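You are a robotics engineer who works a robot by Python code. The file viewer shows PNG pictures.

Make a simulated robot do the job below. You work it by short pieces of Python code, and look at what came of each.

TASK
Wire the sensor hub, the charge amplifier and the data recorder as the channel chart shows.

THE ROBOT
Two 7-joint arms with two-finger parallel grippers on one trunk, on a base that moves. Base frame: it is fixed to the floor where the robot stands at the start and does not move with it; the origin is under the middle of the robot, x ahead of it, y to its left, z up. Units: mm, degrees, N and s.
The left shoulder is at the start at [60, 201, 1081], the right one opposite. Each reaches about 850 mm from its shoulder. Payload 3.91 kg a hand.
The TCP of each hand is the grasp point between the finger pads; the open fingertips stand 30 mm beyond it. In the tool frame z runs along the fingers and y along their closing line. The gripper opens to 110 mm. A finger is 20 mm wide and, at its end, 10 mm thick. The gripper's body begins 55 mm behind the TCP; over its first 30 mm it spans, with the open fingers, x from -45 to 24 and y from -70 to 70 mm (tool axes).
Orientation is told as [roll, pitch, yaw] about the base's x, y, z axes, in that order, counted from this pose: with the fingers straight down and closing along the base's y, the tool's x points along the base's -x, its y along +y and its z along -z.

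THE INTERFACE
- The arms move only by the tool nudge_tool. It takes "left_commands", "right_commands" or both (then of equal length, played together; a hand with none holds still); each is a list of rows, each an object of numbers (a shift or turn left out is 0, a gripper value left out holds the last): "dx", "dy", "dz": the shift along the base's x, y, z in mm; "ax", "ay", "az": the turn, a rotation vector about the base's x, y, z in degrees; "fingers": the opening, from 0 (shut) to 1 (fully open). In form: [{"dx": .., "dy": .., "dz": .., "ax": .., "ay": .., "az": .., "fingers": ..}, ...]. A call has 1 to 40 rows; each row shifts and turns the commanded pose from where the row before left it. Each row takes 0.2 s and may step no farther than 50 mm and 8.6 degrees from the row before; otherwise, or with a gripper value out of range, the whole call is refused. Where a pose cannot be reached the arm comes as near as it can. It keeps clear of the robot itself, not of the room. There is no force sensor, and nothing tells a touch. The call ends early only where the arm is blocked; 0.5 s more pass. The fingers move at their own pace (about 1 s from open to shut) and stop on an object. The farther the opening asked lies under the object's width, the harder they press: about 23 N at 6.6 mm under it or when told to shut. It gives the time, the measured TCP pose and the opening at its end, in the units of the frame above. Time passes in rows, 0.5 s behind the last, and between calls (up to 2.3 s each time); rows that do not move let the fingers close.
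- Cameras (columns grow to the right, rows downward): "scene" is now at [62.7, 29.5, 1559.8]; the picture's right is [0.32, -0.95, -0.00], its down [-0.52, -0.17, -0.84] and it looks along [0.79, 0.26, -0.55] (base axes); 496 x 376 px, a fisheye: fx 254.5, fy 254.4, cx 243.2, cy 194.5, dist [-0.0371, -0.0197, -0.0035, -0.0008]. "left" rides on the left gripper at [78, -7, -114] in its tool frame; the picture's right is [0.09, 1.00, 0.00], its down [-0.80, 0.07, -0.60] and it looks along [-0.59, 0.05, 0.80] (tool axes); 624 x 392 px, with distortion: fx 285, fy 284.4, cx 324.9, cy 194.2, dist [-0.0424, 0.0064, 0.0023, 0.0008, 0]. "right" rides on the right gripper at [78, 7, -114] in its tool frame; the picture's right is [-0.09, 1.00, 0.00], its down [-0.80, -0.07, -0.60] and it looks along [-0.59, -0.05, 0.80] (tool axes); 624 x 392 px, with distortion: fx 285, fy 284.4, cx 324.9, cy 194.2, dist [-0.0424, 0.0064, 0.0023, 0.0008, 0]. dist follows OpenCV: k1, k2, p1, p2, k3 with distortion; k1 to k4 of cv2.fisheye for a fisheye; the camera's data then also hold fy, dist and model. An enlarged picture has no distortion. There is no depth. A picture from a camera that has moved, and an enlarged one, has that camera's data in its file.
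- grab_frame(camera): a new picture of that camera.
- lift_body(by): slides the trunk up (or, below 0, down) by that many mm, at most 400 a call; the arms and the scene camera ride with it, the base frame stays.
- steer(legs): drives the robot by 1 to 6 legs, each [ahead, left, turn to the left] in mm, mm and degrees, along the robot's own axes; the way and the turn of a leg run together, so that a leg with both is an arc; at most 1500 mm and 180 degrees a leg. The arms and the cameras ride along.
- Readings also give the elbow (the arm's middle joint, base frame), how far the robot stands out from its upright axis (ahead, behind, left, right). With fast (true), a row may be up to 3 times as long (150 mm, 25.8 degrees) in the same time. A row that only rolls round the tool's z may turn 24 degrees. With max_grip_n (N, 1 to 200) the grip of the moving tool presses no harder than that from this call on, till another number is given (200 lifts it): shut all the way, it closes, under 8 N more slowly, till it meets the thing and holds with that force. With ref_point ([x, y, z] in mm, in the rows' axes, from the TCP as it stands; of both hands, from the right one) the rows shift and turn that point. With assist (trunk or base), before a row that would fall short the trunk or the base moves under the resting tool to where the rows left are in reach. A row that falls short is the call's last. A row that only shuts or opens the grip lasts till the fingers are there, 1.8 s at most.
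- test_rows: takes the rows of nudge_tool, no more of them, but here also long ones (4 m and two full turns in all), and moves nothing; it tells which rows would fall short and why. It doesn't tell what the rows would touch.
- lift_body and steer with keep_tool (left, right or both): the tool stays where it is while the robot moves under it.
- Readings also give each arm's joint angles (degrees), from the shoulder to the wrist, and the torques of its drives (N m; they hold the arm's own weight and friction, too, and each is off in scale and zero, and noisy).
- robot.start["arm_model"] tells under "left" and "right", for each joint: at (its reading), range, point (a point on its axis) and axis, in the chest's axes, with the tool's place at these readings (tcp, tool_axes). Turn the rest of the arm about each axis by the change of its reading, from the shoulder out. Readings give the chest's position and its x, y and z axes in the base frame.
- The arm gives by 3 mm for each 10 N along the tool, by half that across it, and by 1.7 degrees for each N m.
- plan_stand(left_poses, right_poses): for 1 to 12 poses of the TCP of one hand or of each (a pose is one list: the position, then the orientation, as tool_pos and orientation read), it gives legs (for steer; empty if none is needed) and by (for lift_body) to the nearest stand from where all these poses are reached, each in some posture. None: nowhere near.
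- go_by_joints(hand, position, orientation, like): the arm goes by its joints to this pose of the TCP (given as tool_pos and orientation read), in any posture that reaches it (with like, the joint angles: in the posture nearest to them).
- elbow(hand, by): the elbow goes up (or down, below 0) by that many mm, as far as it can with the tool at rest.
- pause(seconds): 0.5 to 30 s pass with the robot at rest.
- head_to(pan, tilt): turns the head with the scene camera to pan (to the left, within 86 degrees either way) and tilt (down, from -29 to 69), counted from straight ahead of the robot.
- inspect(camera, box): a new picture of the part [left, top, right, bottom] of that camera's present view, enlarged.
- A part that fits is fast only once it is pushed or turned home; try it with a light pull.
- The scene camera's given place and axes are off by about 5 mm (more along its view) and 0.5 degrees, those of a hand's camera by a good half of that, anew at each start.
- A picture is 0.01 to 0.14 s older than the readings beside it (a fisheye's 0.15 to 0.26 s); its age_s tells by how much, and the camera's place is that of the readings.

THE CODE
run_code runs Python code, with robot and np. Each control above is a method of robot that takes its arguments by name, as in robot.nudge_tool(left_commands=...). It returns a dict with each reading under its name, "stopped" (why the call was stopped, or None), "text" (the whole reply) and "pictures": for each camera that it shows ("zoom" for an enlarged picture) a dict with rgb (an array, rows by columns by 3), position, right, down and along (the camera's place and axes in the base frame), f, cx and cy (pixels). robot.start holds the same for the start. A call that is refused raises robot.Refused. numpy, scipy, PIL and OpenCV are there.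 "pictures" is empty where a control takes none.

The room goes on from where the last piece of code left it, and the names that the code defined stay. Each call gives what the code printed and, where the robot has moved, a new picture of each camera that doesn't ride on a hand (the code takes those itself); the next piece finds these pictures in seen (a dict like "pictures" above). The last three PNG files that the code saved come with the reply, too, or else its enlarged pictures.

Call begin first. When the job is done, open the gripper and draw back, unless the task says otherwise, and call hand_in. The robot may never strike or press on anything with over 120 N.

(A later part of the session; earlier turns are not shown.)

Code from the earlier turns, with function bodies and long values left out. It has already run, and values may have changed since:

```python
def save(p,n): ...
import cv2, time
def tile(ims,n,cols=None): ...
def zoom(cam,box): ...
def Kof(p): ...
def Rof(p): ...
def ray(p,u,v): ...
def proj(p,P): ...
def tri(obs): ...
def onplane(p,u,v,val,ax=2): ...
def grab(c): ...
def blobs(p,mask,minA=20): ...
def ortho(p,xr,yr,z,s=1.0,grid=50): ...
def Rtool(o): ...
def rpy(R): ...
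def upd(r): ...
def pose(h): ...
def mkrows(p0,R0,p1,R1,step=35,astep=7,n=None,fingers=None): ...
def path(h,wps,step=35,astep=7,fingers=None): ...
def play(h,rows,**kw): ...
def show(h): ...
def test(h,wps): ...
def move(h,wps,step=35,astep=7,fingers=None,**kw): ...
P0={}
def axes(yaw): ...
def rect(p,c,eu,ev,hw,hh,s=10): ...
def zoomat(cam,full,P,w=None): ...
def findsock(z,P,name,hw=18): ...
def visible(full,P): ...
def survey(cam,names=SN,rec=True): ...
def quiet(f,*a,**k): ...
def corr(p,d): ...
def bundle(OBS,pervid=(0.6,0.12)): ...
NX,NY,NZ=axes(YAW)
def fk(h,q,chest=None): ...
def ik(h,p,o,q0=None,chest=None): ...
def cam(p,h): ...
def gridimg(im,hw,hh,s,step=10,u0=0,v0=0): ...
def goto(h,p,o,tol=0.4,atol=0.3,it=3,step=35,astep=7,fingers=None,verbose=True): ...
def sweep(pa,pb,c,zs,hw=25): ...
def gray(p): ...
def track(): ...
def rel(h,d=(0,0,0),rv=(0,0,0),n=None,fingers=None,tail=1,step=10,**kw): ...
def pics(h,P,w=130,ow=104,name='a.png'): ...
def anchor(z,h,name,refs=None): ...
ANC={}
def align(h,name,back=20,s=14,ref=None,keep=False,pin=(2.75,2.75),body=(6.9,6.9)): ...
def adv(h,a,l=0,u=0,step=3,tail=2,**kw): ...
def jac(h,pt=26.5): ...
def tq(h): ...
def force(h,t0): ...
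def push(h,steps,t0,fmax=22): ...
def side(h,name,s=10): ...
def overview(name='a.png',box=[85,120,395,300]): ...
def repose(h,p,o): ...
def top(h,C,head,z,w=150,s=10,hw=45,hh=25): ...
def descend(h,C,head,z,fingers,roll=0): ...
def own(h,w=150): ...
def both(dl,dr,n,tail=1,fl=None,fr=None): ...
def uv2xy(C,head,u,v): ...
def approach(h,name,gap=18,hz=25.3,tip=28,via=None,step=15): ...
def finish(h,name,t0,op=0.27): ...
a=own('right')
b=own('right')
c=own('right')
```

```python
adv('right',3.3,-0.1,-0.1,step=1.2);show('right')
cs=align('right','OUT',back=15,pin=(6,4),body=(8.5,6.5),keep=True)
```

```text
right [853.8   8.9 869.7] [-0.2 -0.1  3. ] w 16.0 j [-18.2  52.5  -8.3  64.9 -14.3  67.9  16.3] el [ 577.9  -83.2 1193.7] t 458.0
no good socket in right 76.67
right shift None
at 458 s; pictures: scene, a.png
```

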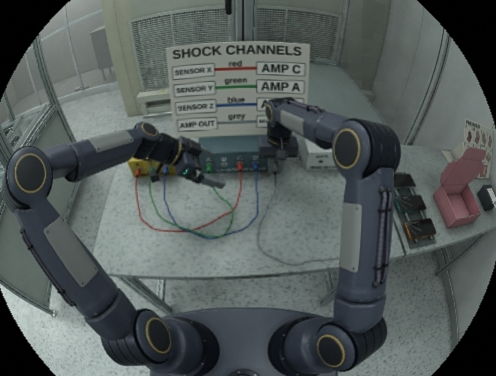

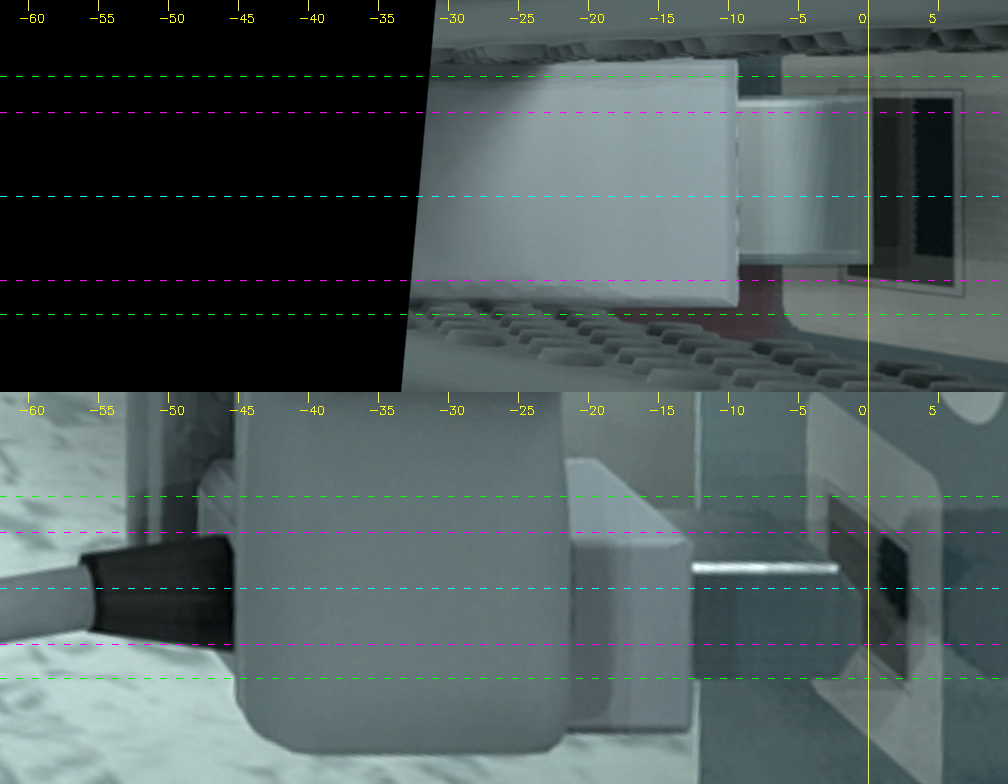

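```python
adv('right',1.2,-0.7,0.2,step=1.5);show('right')
cs=align('right','OUT',back=15,pin=(6,4),body=(8.5,6.5),keep=True)
```

```text
right [856.9   8.6 868.7] [-0.2 -0.1  3. ] w 16.0 j [-18.1  52.9  -8.2  64.3 -14.3  68.1  16.1] el [ 576.9  -89.5 1189.4] t 458.7
no good socket in right 60.68
right shift None
at 459 s; pictures: scene, a.png
```

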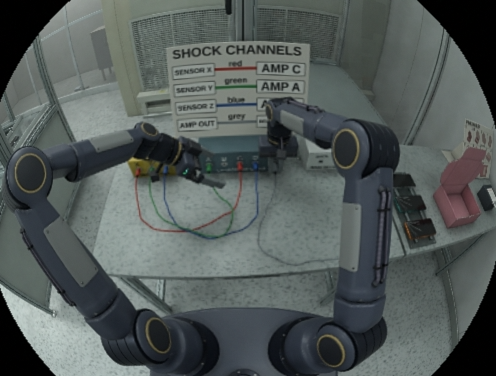

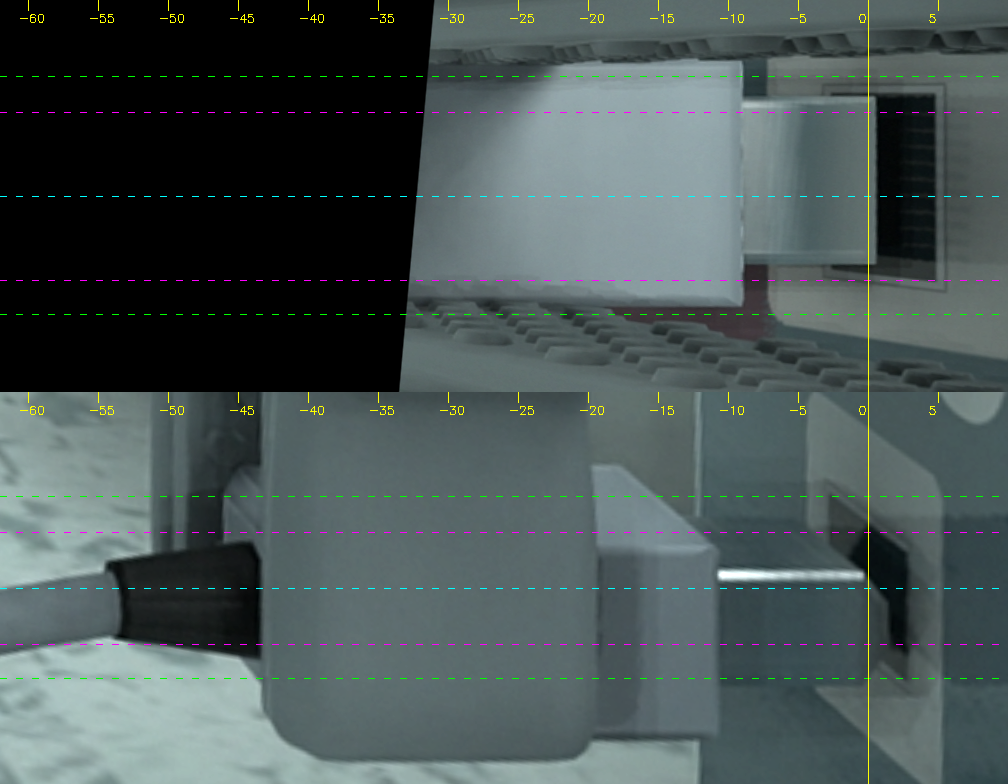

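```python
adv('right',0.2,-0.4,0.8,step=1.5);show('right')
cs=align('right','OUT',back=15,pin=(6,4),body=(8.5,6.5),keep=True)
```

```text
right [855.4   7.2 870.2] [-0.2 -0.1  3. ] w 16.0 j [-18.1  52.7  -8.3  64.3 -14.3  68.3  16. ] el [ 580.8  -84.3 1192.4] t 459.4
no good socket in right 46.28
right shift None
at 459 s; pictures: scene, a.png
```

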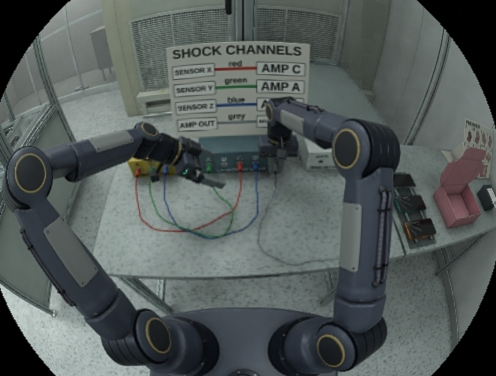

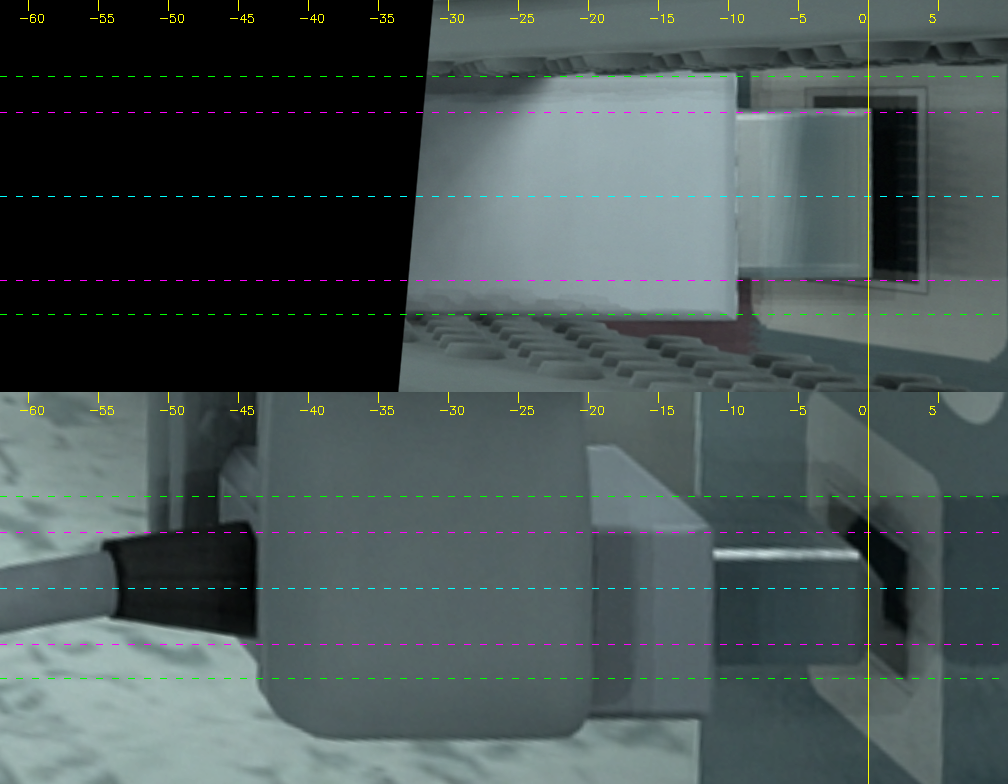

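```python
t0=tq('right');v=[side('right','OUT')]
push('right',[1.5,1.5,1.5,1.5,1.5],t0,fmax=9);v.append(side('right','OUT'));v.append(own('right',w=104))
tile(v,'a.png',2)
```

```text
1.5 n,t,z [856.91 -39.7  869.4 ] [-0.2, -0.1, 3.0] F [-0.21  0.12 -0.05] dtq [ 0.24  0.22  0.12 -0.07  0.05  0.05 -0.04] w 16.0
1.5 n,t,z [856.81 -39.69 869.2 ] [-0.2, -0.1, 3.0] F [-0.01  0.02 -0.02] dtq [-0.02 -0.21  0.04  0.16  0.   -0.01  0.  ] w 16.0
1.5 n,t,z [859.75 -40.85 869.4 ] [-0.3, 0.0, 3.1] F [ 1.64 -1.68  0.42] dtq [ 0.87 -0.88 -0.81 -0.58 -0.44 -0.27  0.04] w 16.0
1.5 n,t,z [860.16 -40.78 869.4 ] [-0.3, 0.1, 3.1] F [ 2.03 -1.99  0.33] dtq [ 1.11 -0.96 -1.01 -0.69 -0.52 -0.34  0.05] w 16.0
1.5 n,t,z [860.83 -39.51 869.1 ] [-0.2, 0.2, 3.2] F [ 3.91 -1.71 -0.25] dtq [ 1.13 -0.52 -1.01 -1.41 -0.57 -0.76  0.02] w 16.0
at 464 s; pictures: scene, a.png
```

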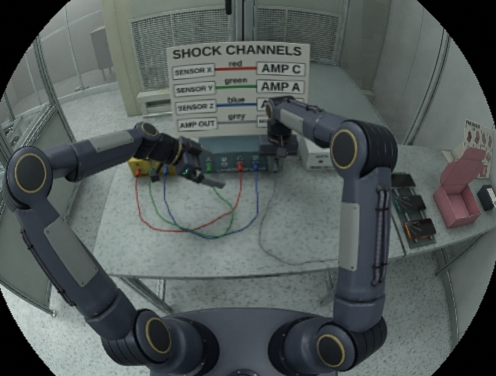

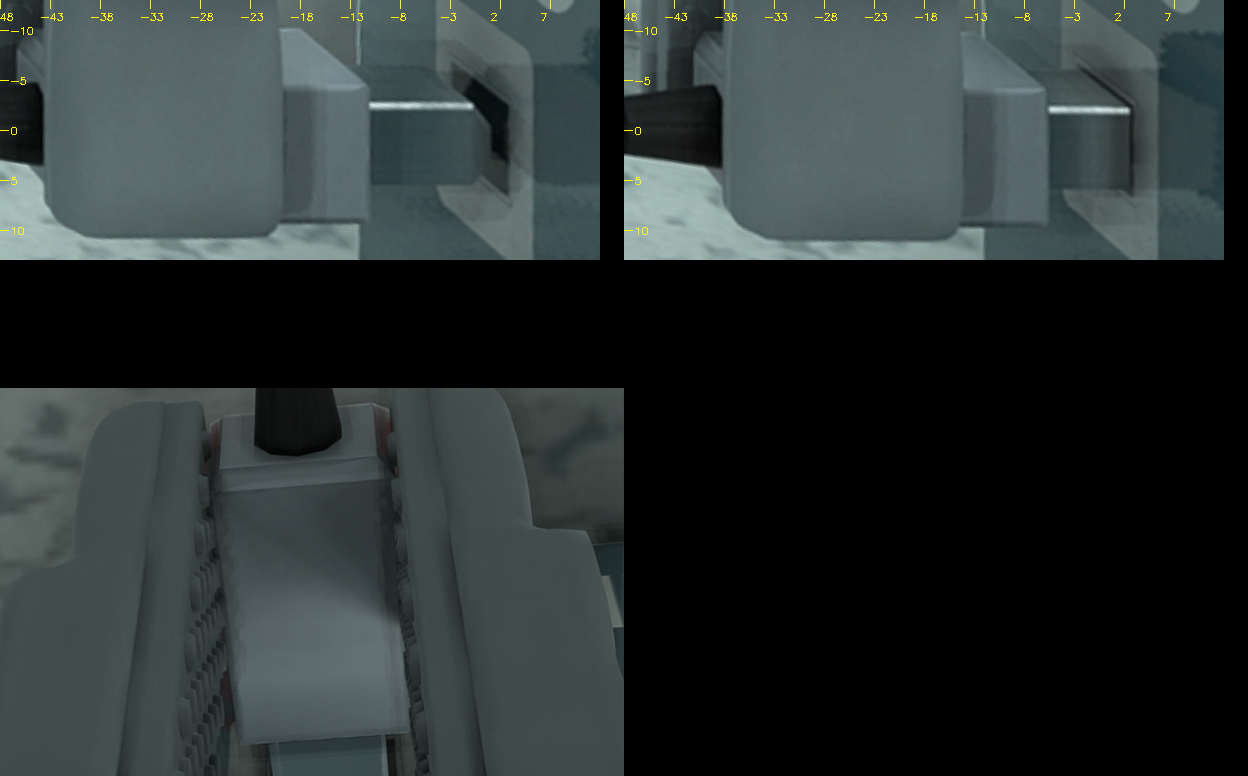

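```python
push('right',[1.5]*14,t0,fmax=17);v=[side('right','OUT'),own('right')]
tile(v,'a.png',2)
```

```text
1.5 n,t,z [862.42 -39.7  869.7 ] [-0.2, 0.1, 3.2] F [ 3.83 -1.64 -0.24] dtq [ 0.99 -0.73 -0.93 -1.21 -0.56 -0.76  0.03] w 16.0
1.5 n,t,z [861.94 -39.27 870.6 ] [-0.1, 0.3, 3.3] F [ 4.42 -2.78  1.82] dtq [ 1.28 -2.2  -1.44 -1.92 -0.82 -0.83  0.1 ] w 16.0
1.5 n,t,z [863.   -40.13 870.6 ] [-0.1, 0.3, 3.3] F [ 6.   -2.93  0.18] dtq [ 1.71 -1.48 -1.67 -2.07 -0.94 -1.17  0.09] w 16.0
1.5 n,t,z [864.29 -38.4  870.6 ] [-0.2, 0.5, 3.2] F [ 8.34 -2.87 -0.16] dtq [ 1.8  -1.67 -1.78 -2.73 -1.06 -1.7   0.08] w 16.0
1.5 n,t,z [865.57 -38.77 869.4 ] [-0.2, 0.7, 3.1] F [10.89 -1.52 -0.57] dtq [ 1.14 -1.68 -1.39 -3.4  -0.92 -2.36  0.03] w 16.0
1.5 n,t,z [868.7  -40.24 870.  ] [-0.3, 0.5, 3.1] F [ 8.81 -1.22 -0.51] dtq [ 0.86 -1.96 -1.03 -2.29 -0.75 -1.94  0.03] w 16.0
1.5 n,t,z [868.99 -40.36 870.  ] [-0.2, 0.5, 3.1] F [ 9.19 -2.24 -0.58] dtq [ 1.51 -1.59 -1.63 -2.79 -0.97 -1.94  0.05] w 16.0
1.5 n,t,z [870.41 -40.03 869.3 ] [-0.2, 0.6, 3.1] F [10.26 -2.39 -0.39] dtq [ 1.64 -2.01 -1.66 -3.11 -1.06 -2.18  0.06] w 16.0
1.5 n,t,z [870.52 -39.94 869.4 ] [-0.2, 0.9, 3.1] F [12.64 -1.04  0.98] dtq [ 0.65 -2.67 -1.07 -4.35 -0.92 -2.78  0.05] w 16.0
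1.5 n,t,z [870.62 -39.94 869.5 ] [-0.2, 1.0, 3.1] F [14.76 -0.9   0.91] dtq [ 0.64 -2.84 -1.11 -5.07 -1.   -3.26  0.03] w 16.0
1.5 n,t,z [870.7  -40.25 869.5 ] [0.2, 1.1, 3.2] F [19.71 -1.82 -1.35] dtq [ 2.03 -2.72 -1.9  -6.03 -1.43 -4.34  0.01] w 16.0
at 474 s; pictures: scene, a.png
```

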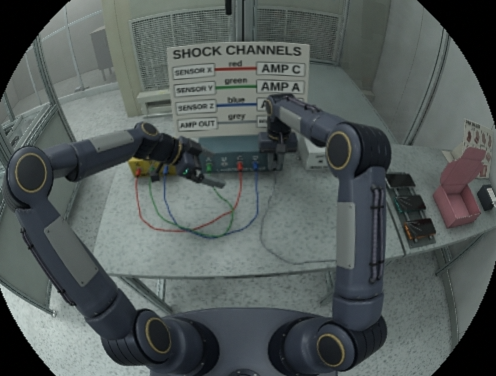

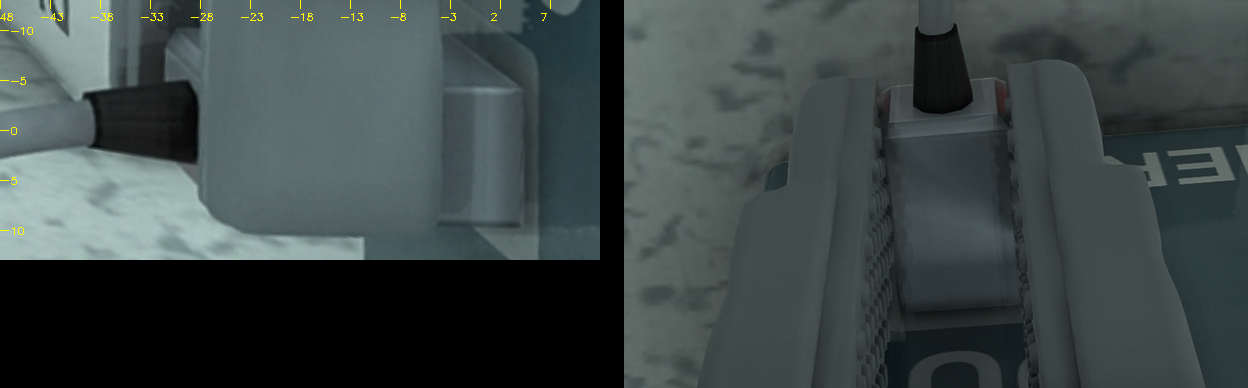

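```python
finish('right','OUT',t0,op=0.3)
move('right',[([760,-150,990],[0,0,0]),([740,-300,1040],[0,0,0])])
_=overview()
```

```text
-3 n,t,z [870.5  -40.24 869.3 ] [0.3, 0.6, 3.2] F [13.48 -1.99 -0.69] dtq [ 1.52 -2.49 -1.64 -3.93 -1.15 -2.94  0.03] w 16.0
-2 n,t,z [870.3  -40.23 869.1 ] [0.3, 0.3, 3.1] F [ 7.37 -2.19 -0.02] dtq [ 1.29 -2.09 -1.43 -2.02 -0.86 -1.56  0.05] w 16.0
-1.0 n,t,z [870.2  -40.22 869.  ] [0.4, 0.2, 3.2] F [ 4.85 -2.4   0.51] dtq [ 1.16 -1.95 -1.34 -1.37 -0.77 -0.98  0.07] w 16.0
-1.0 n,t,z [870.2  -40.32 869.  ] [0.4, 0.0, 3.3] F [ 2.66 -3.76  1.48] dtq [ 1.78 -2.39 -1.85 -0.94 -0.92 -0.41  0.07] w 16.0
-1.0 n,t,z [870.1  -40.32 868.9 ] [0.5, -0.1, 3.3] F [-0.14 -4.17  3.74] dtq [ 1.46 -3.19 -1.73 -0.65 -0.85  0.24  0.09] w 16.0
-1.0 n,t,z [869.99 -40.41 868.9 ] [0.5, -0.3, 3.4] F [-2.76 -4.23  4.05] dtq [ 1.29 -3.17 -1.64  0.28 -0.72  0.82  0.11] w 16.0
1.2 n,t,z [870.09 -40.42 868.9 ] [0.5, -0.2, 3.4] F [-0.61 -4.22  3.96] dtq [ 1.52 -2.82 -1.74 -0.86 -0.83  0.37  0.09] w 16.0
right [837.4   5.6 925.9] [-0.1 -0.2  3.2] w 33.3 j [-20.3  46.4  -8.1  65.6 -14.2  73.6  16.2] el [ 551.   -93.2 1219.7] t 483.1
right [ 737.3 -299.7 1039.4] [ 0.2 -0.1  0. ] w 33.3 j [  3.1  19.6 -15.6  69.  -13.7  85.9 -17. ] el [ 437.9 -209.7 1270.2] t 486.3
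at 486 s; pictures: scene, b.png, a.png
```

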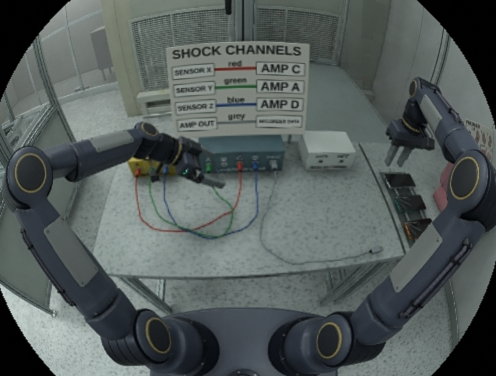

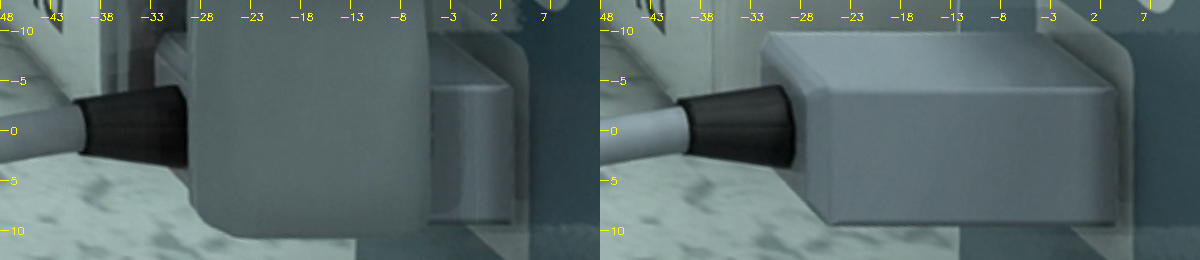

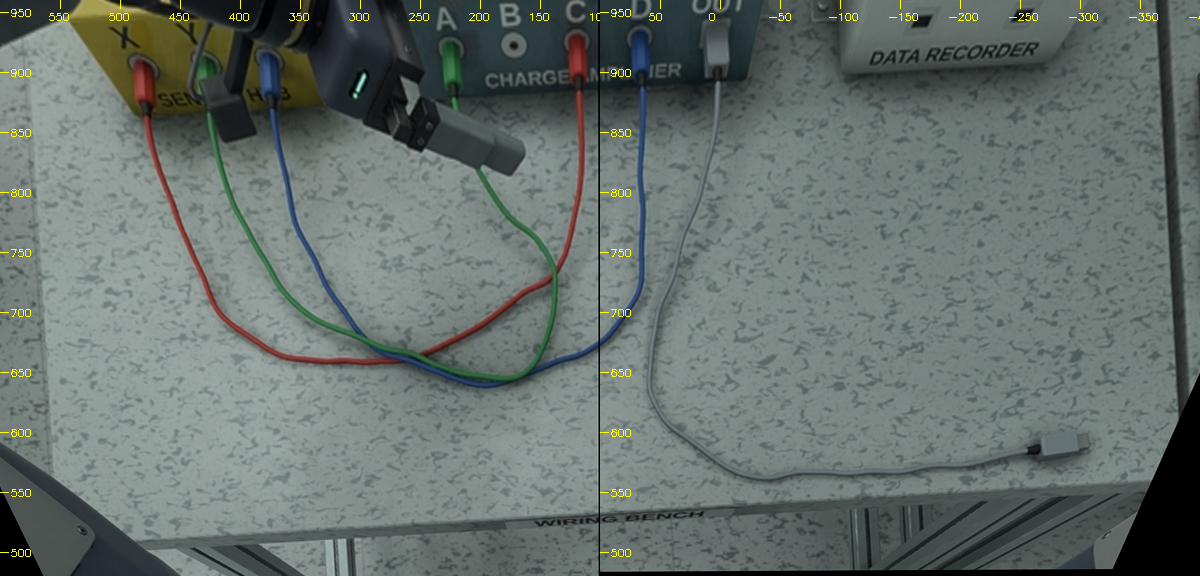

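```python
goto('left',[785,45,935],[0,-47,-72],it=0,step=20)
move('right',[([620,-270,960],[0,0,-80]),([581,-282,882],[0,0,-80])],step=25,fingers=0.3)
upd(robot.pause(seconds=0.5))
save(top('right',[581,-282],-80,814),'a.png')
```

```text
left [785.5  46.5 933.2] [ -0.1 -46.6 -72.1] w 110.3 j [ -8.2  39.4  16.4  93.4  17.8  28.5 -70. ] el [ 532.7  369.6 1228.6] t 488.9
right [ 584.5 -280.9  882.1] [  0.2   0.3 -80.1] w 33.3 j [  0.7   5.  -28.5 117.2 -19.6  50.1  63. ] el [ 353.7 -213.1 1288. ] t 492.6
at 493 s; pictures: scene, a.png
```

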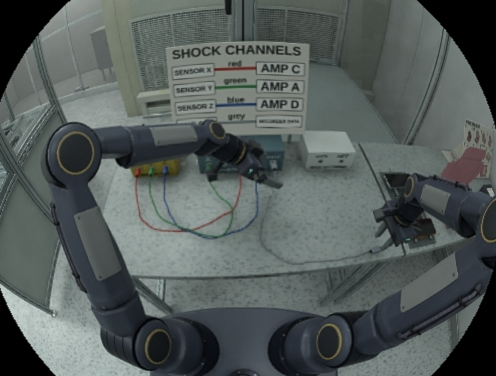

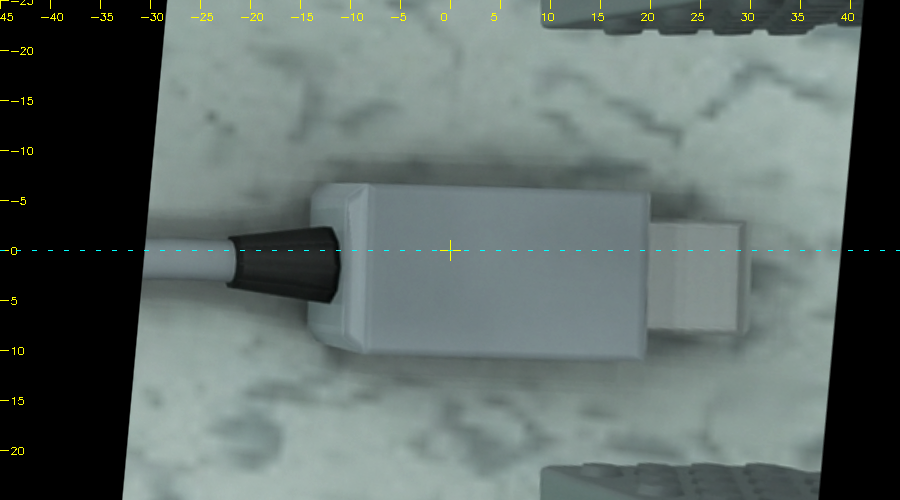

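```python
descend('right',uv2xy([581,-282],-80,0.6,2.0),-81.6,832.5,0.3)
a=own('right');rel('right',fingers=0,tail=3);b=own('right')
rel('right',[10,3,45],step=15);show('right');c=own('right')
tile([a,b,c],'a.png',2)
```

```text
right [ 580.9 -282.   832.8] [ -0.2  -0.2 -81.5] w 33.3 j [  4.1  11.7 -29.7 120.5 -17.7  39.7  62. ] el [ 392.  -216.6 1279.1] t 495.2
right [ 590.5 -278.4  878.1] [ -0.4  -0.6 -81.6] w 16.1 j [ -0.5   6.2 -28.5 117.1 -20.3  49.6  66.4] el [ 359.4 -211.3 1284.2] t 498.0
at 498 s; pictures: scene, a.png
```

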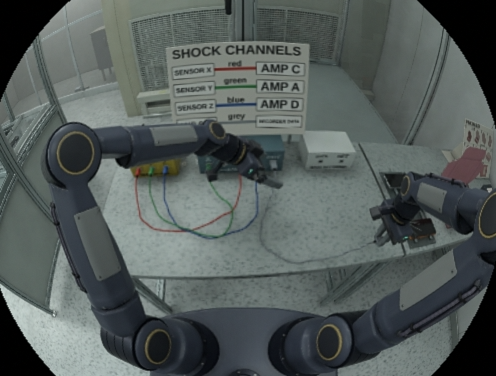

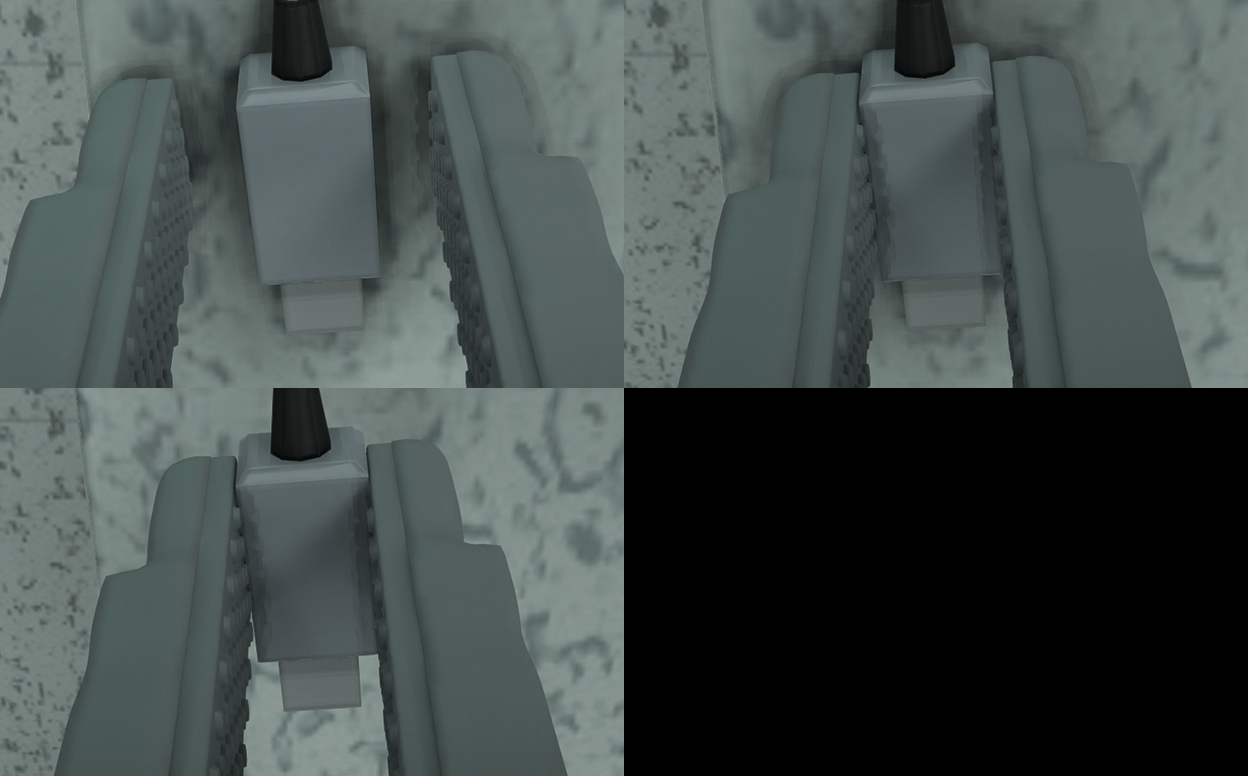

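```python
goto('right',[720,-245,895],[0,0,-45],it=0,step=12,astep=5)
approach('right','DATA',hz=25.8,gap=16,tip=31,via=[820,-165,890],step=12)
upd(robot.pause(seconds=0.5))
ANC.clear();cs=align('right','DATA',back=24,pin=(6,4),body=(8.5,6.5))
tile([grab('left'),grab('right')],'b.png')
```

```text
right [ 719.5 -243.6  894.6] [  0.1   0.6 -45.2] w 16.1 j [  0.2  22.9 -17.8  94.4 -14.1  58.9  36. ] el [ 455.6 -204.3 1263.1] t 500.9
right [ 853.7 -161.7  869.4] [ 0.4 -0.2  3.5] w 16.2 j [  0.3  44.7  -5.   67.6 -17.6  67.1  -0.2] el [ 562.  -179.4 1195.5] t 504.9
no good socket in right 60.33
right shift None
left shift [-0.94 -0.5   0.1 ]
at 505 s; pictures: scene, a.png, b.png
```

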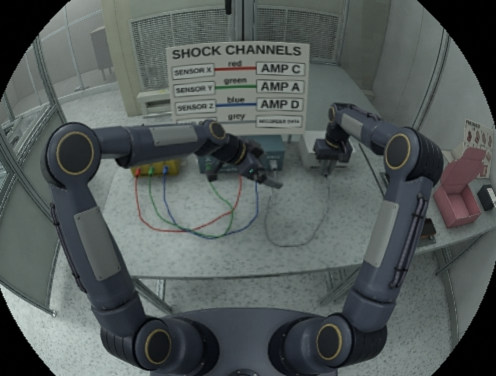

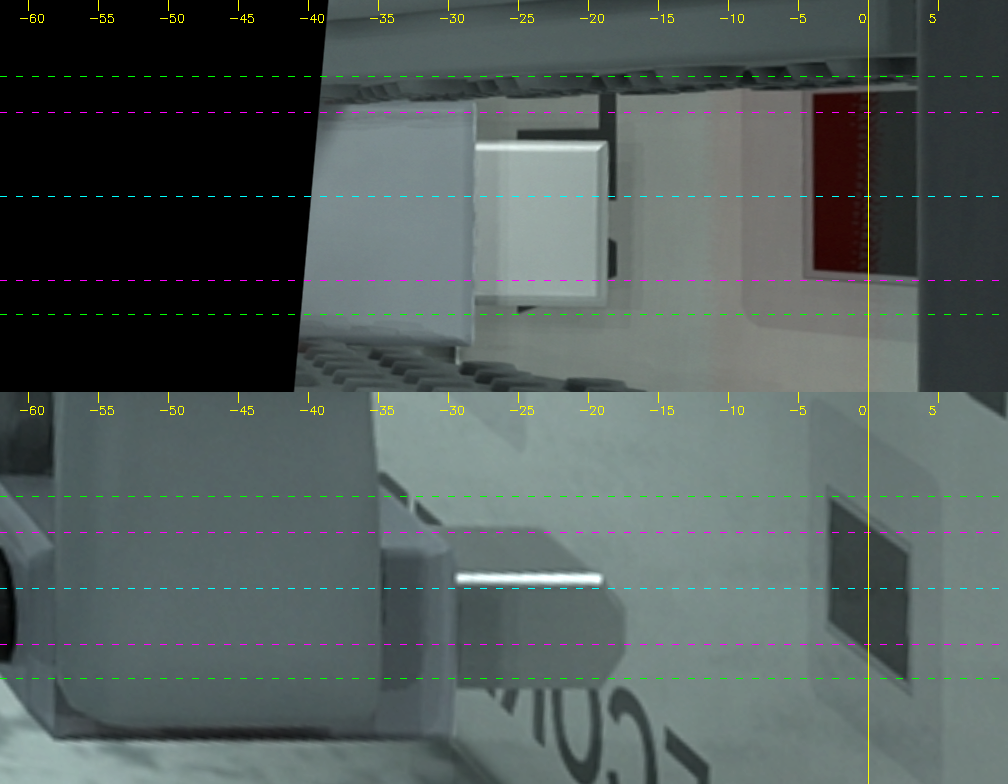

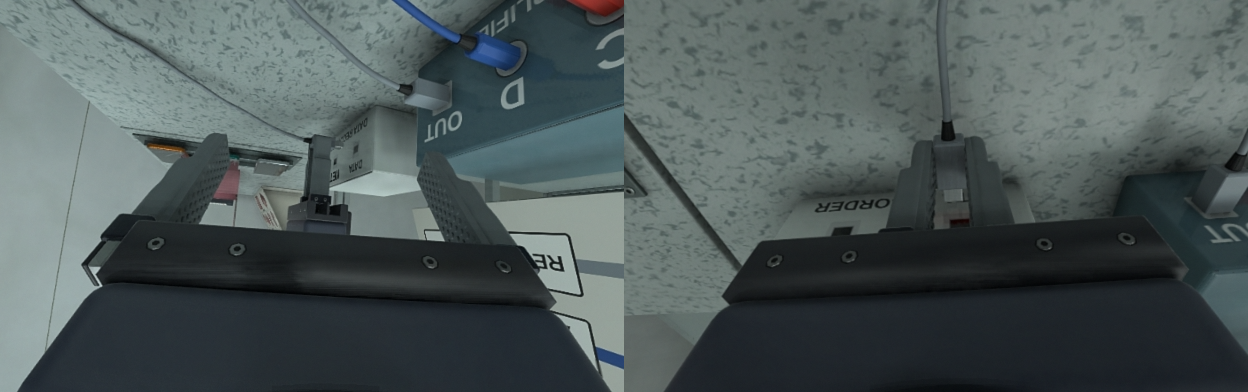

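```python
adv('right',13,2.6,2.1);show('right')
cs=align('right','DATA',back=15,pin=(6,4),body=(8.5,6.5),keep=True)
```

```text
right [ 866.7 -156.8  871.3] [ 0.4 -0.2  3.5] w 15.9 j [  0.1  47.1  -4.9  63.3 -17.4  69.1  -0.4] el [ 569.9 -174.9 1187. ] t 506.9
right shift [-0.44  0.56 -0.36]
at 507 s; pictures: scene, a.png
```

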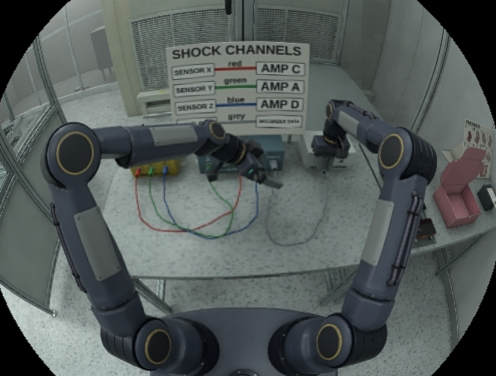

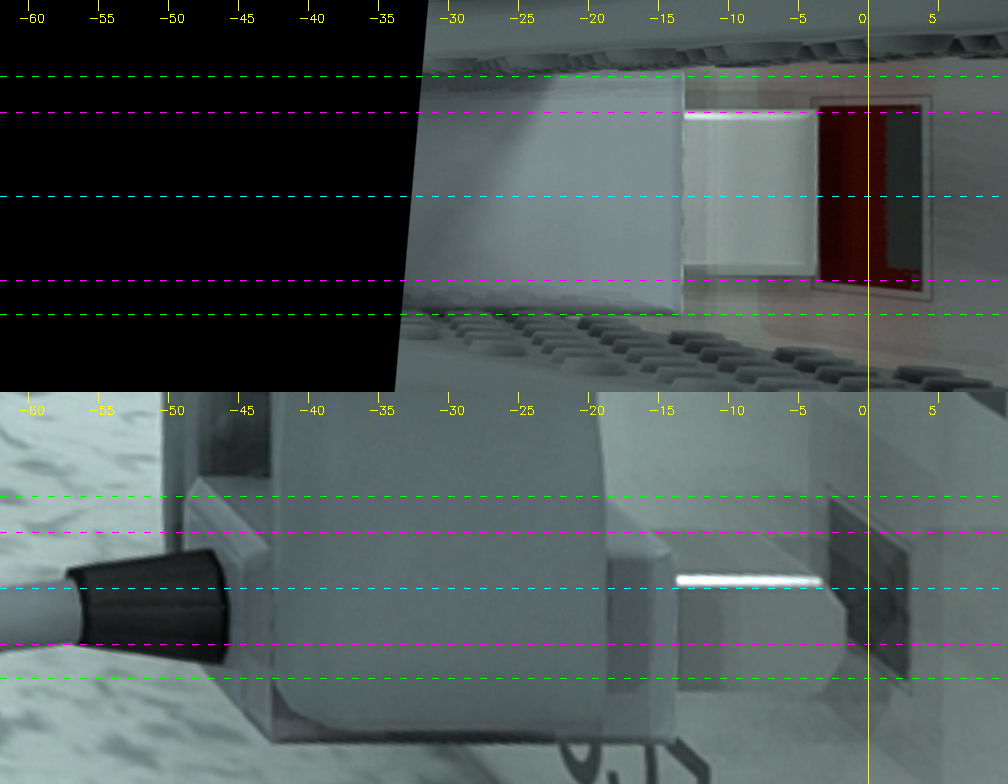

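```python
adv('right',1.8,-0.3,1.3,step=3);show('right')
cs=align('right','DATA',back=15,pin=(6,4),body=(8.5,6.5),keep=True)
```

```text
right [ 869.1 -157.8  872.4] [ 0.4 -0.3  3.5] w 15.9 j [  0.1  47.4  -4.8  62.3 -17.3  69.7  -0.6] el [ 572.2 -172.6 1186. ] t 507.6
no good socket in right 85.83
right shift None
at 508 s; pictures: scene, a.png
```

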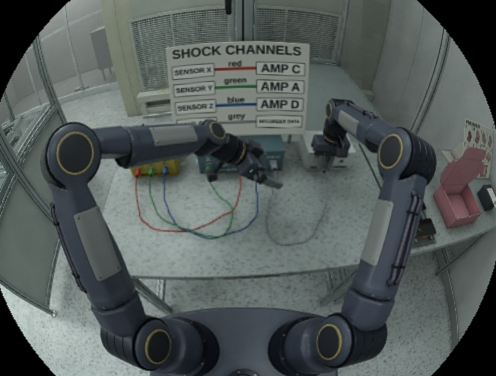

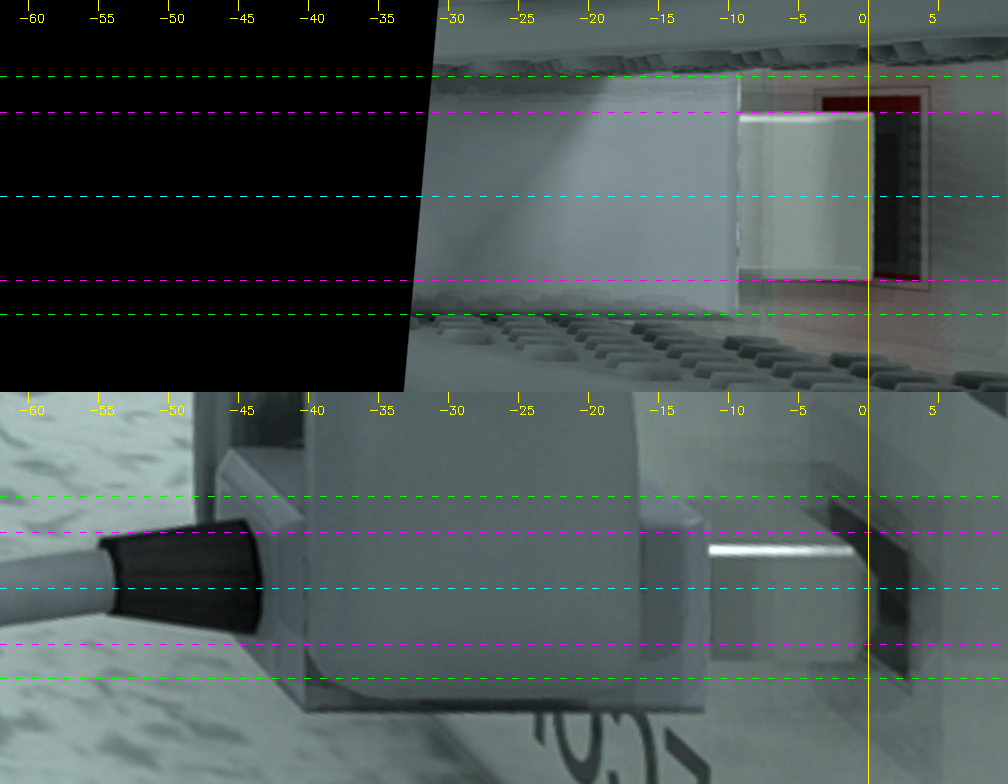

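```python
adv('right',0.5,0.5,-0.3);t0=tq('right');v=[side('right','DATA')]
push('right',[1.5,1.5,1.5,1.5,1.5],t0,fmax=9);v.append(side('right','DATA'));v.append(own('right',w=104))
tile(v,'a.png',2)
```

```text
1.5 n,t,z [ 861.41 -205.19  873.1 ] [0.3, -0.2, 3.5] F [ 0.28 -0.03  0.08] dtq [ 0.16 -0.64 -0.06  0.2   0.01 -0.09 -0.04] w 15.9
1.5 n,t,z [ 862.13 -203.02  872.1 ] [0.3, -0.3, 3.5] F [ 0.08 -0.06  0.38] dtq [-0.19 -0.62  0.    0.16 -0.02 -0.04  0.02] w 15.9
1.5 n,t,z [ 863.58 -204.    870.9 ] [0.2, -0.1, 3.4] F [0.56 0.46 0.9 ] dtq [-0.52 -0.42  0.29 -0.37  0.1  -0.13 -0.02] w 15.9
1.5 n,t,z [ 863.63 -203.01  872.7 ] [0.2, 0.1, 3.4] F [2.85 1.42 1.28] dtq [-1.44 -0.68  0.95 -1.04  0.31 -0.66 -0.03] w 15.9
1.5 n,t,z [ 865.26 -204.4   873.3 ] [0.2, 0.1, 3.4] F [3.17 0.31 1.8 ] dtq [-0.98 -1.3   0.54 -1.35  0.07 -0.74  0.  ] w 15.9
at 513 s; pictures: scene, a.png
```

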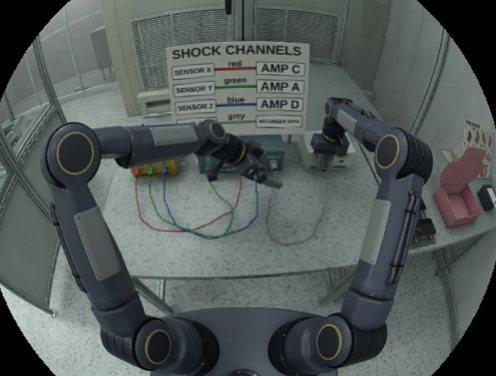

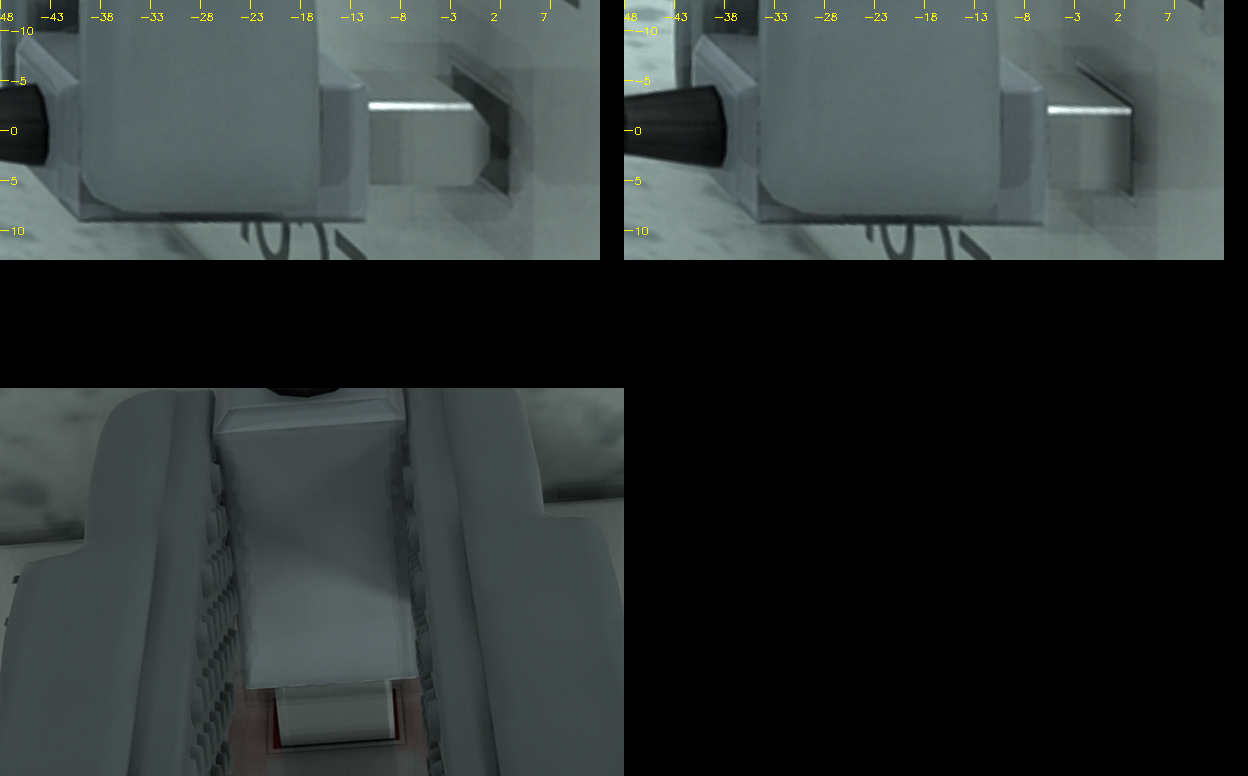

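```python
push('right',[1.5]*14,t0,fmax=17);v=[side('right','DATA'),own('right')]
tile(v,'a.png',2)
```

```text
1.5 n,t,z [ 865.5  -203.61  871.8 ] [0.2, 0.1, 3.4] F [3.45 0.84 2.1 ] dtq [-1.35 -1.65  0.74 -1.29  0.19 -0.82 -0.01] w 15.9
1.5 n,t,z [ 866.32 -203.25  873.3 ] [0.3, 0.1, 3.4] F [ 3.97 -0.15  2.2 ] dtq [-0.89 -1.56  0.39 -1.85 -0.02 -0.92  0.02] w 15.9
1.5 n,t,z [ 866.53 -203.06  873.2 ] [0.2, 0.2, 3.5] F [4.67 0.74 0.41] dtq [-1.19 -0.44  0.69 -1.49  0.17 -1.08 -0.01] w 15.9
1.5 n,t,z [ 868.4  -203.67  873.3 ] [0.3, 0.2, 3.5] F [ 6.33 -0.33  1.87] dtq [-1.06 -1.67  0.45 -2.48 -0.05 -1.47  0.02] w 15.9
1.5 n,t,z [ 869.07 -204.3   872.7 ] [0.3, 0.6, 3.5] F [ 9.32 -0.92 -0.36] dtq [-0.96 -0.49  0.12 -3.07 -0.17 -2.15  0.06] w 15.9
1.5 n,t,z [ 871.7  -203.85  872.1 ] [0.3, 0.7, 3.5] F [ 9.19 -0.62  1.14] dtq [-1.22 -2.17  0.46 -2.78 -0.1  -2.16  0.06] w 15.9
1.5 n,t,z [ 872.2  -203.87  872.1 ] [0.3, 0.6, 3.5] F [ 9.12 -0.7   1.42] dtq [-1.17 -1.87  0.39 -3.17 -0.11 -2.12  0.03] w 15.9
1.5 n,t,z [ 873.   -203.92  873.4 ] [0.3, 0.6, 3.5] F [ 9.13 -0.89  2.  ] dtq [-1.19 -2.36  0.35 -3.24 -0.15 -2.13  0.03] w 15.9
1.5 n,t,z [ 873.   -203.92  873.4 ] [0.3, 0.6, 3.5] F [10.71 -0.86 -0.04] dtq [-1.02 -1.    0.36 -3.42 -0.14 -2.48  0.02] w 15.9
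1.5 n,t,z [ 873.09 -204.02  873.5 ] [0.3, 0.8, 3.6] F [13.23 -0.91 -0.61] dtq [-1.12 -1.05  0.46 -3.96 -0.13 -3.07  0.04] w 15.9
1.5 n,t,z [ 873.29 -204.03  873.6 ] [0.3, 1.0, 3.5] F [18.78 -1.33 -3.45] dtq [-1.17  0.11  0.52 -5.   -0.2  -4.36  0.05] w 15.9
at 523 s; pictures: scene, a.png
```

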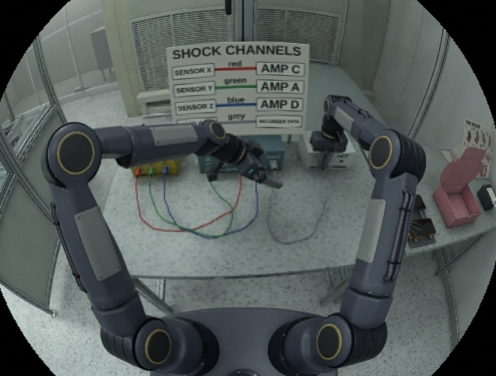

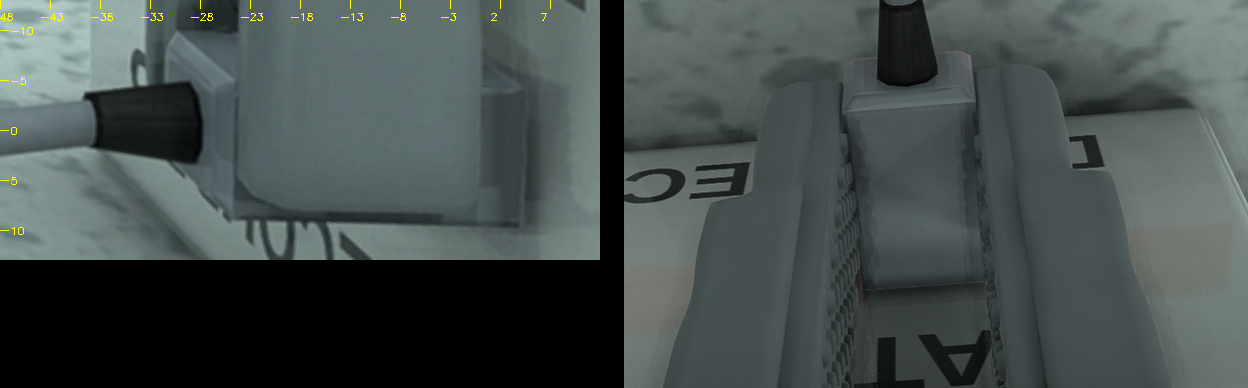

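```python
finish('right','DATA',t0,op=0.3)
move('right',[([780,-220,990],[0,0,0]),([700,-280,1030],[0,0,0])])
move('left',[([740,250,1010],[0,-25,-40]),([690,500,1030],[0,0,0])])
_=overview()
```

```text
-3 n,t,z [ 873.1  -203.92  873.4 ] [0.2, 0.6, 3.4] F [11.58  0.62 -0.33] dtq [-1.91 -1.31  1.08 -2.96  0.18 -2.71  0.02] w 15.9
-2 n,t,z [ 872.99 -204.02  873.3 ] [0.3, 0.3, 3.5] F [ 5.57 -0.24  2.31] dtq [-1.17 -2.41  0.4  -1.94 -0.03 -1.32  0.03] w 15.9
-1.0 n,t,z [ 872.78 -204.11  873.1 ] [0.5, -0.2, 3.6] F [ 0.68 -2.27  1.78] dtq [ 0.91 -2.13 -0.86 -0.58 -0.48 -0.2   0.  ] w 15.9
-1.0 n,t,z [ 872.78 -204.11  873.1 ] [0.4, -0.2, 3.5] F [-0.53 -1.93  3.82] dtq [ 0.25 -2.56 -0.8  -1.02 -0.41  0.1   0.06] w 15.9
-1.0 n,t,z [ 872.68 -204.1   873.1 ] [0.3, -0.3, 3.4] F [-2.43 -1.67  4.46] dtq [ 0.14 -3.04 -0.76 -0.31 -0.37  0.52  0.05] w 15.9
1.2 n,t,z [ 872.78 -204.11  873.1 ] [0.4, -0.2, 3.6] F [-0.59 -3.01  3.99] dtq [ 0.86 -2.68 -1.26 -1.31 -0.64  0.12  0.07] w 15.9
right [ 849.9 -158.9  928.7] [-0.1 -0.1  3.1] w 32.7 j [ -2.1  41.   -5.1  63.5 -17.4  75.3  -0.1] el [ 544.  -172.7 1213.5] t 531.4
right [ 699.2 -279.3 1026.4] [0.1 0.  0.2] w 32.7 j [  5.7  12.3  -8.8  81.5 -17.7  81.6 -12.1] el [ 398.1 -214.4 1280.1] t 533.5
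left [ 687.6  501.3 1028.8] [0.  0.1 0.4] w 110.3 j [-10.4  12.9 -30.2  81.7 -12.8  80.7 -17.5] el [ 394.   407.1 1282.9] t 537.1
at 537 s; pictures: scene, b.png, a.png
```

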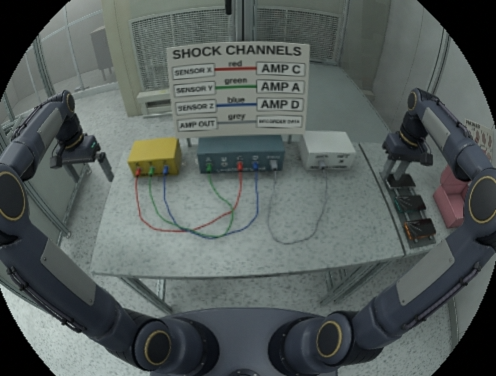

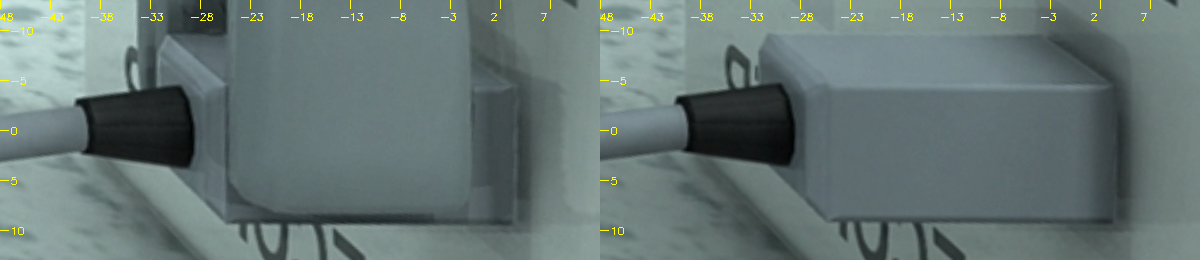

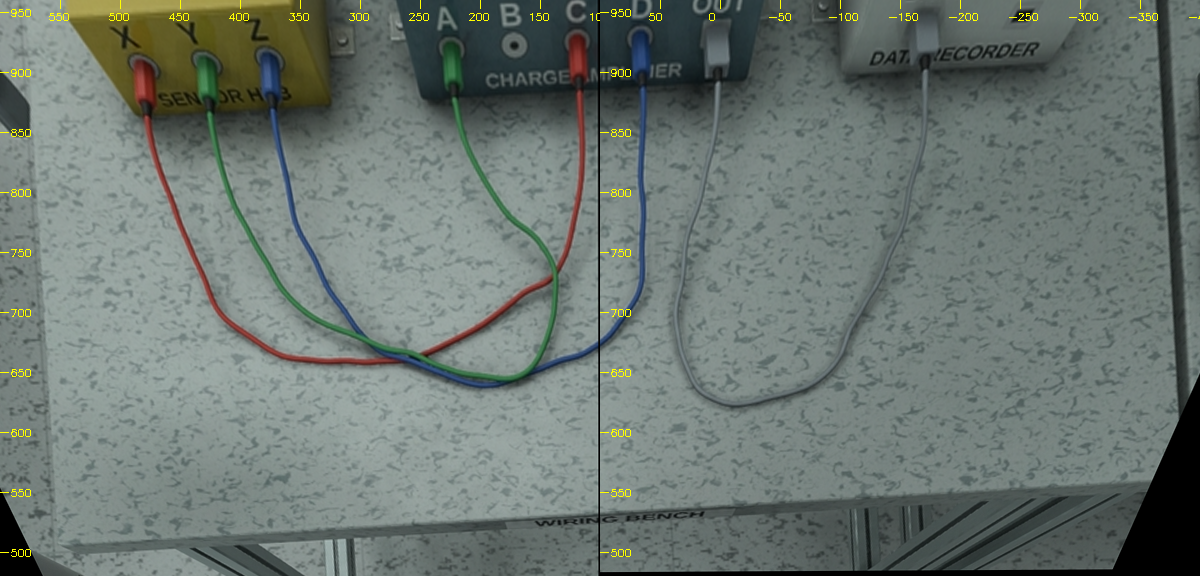

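```python
def gapview(h,names):
    upd(robot.pause(seconds=0.5));F=grab(h);o=[]
    for k in names:
        z=zoomat(h,F,P0[k]-NX*12,w=104);im,_=rect(cam(z,h),P0[k]-NX*14,-NY,-NX,16,28,8)
        im=np.clip(im*1.3,0,255).astype(np.uint8).copy();cv2.putText(im,k,(5,440),0,0.8,(255,255,0),2);o.append(im)
    return o
G8=[]
move('left',[([780,420,990],[0,0,93]),([845,400,965],[0,0,93])],step=25);G8+=gapview('left',['X','Y','Z'])
move('left',[([850,215,965],[0,0,93])],step=25);G8+=gapview('left',['A'])
move('left',[([760,400,1020],[0,0,50]),([660,500,1050],[0,0,0])])
move('right',[([790,-120,990],[0,0,-87]),([860,75,965],[0,0,-87])],step=25,fingers=1);G8+=gapview('right',['C','D','OUT'])
move('right',[([872,-150,965],[0,0,-87])],step=25);G8+=gapview('right',['DATA'])
move('right',[([760,-220,1020],[0,0,-45]),([660,-290,1050],[0,0,0])])
tile(G8,'a.png',4)
save(zoom('scene',[120,35,360,275]),'b.png')
```

```text
left [844.9 396.5 969.1] [ 0.5 -0.3 92.8] w 110.3 j [-16.8  43.7 -37.8  57.7   5.1  81.3  80.3] el [ 543.8  329.2 1223.5] t 541.0
left [849.  216.1 964.1] [-0.1  0.1 92.8] w 110.3 j [-32.7  50.3 -35.2  57.9   6.6  80.3  99. ] el [ 540.3  248.1 1221.8] t 543.6
left [ 659.8  500.4 1049.6] [ 0.1 -0.3  0.2] w 110.3 j [-13.2   6.9 -30.5  84.6 -15.6  83.3 -16.2] el [ 360.4  412.8 1287.2] t 547.7
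right [862.5  74.  965.5] [ -0.3  -0.3 -87.1] w 109.8 j [-27.7  55.9 -13.3  45.8  -8.1  86.2 107.9] el [ 568.6  -35.5 1194.3] t 553.3
right [ 871.3 -146.7  966. ] [  0.1   0.1 -87. ] w 109.8 j [ -8.9  44.8 -16.   52.1  -8.6  83.2  85.8] el [ 561.5 -142.9 1210.5] t 556.7
right [ 660.3 -293.4 1049.6] [ 0.2 -0.1  0.5] w 109.8 j [  8.7   5.8  -7.3  84.4 -18.3  84.3 -15. ] el [ 356.2 -216.5 1284. ] t 560.5
at 560 s; pictures: scene, a.png, b.png
```

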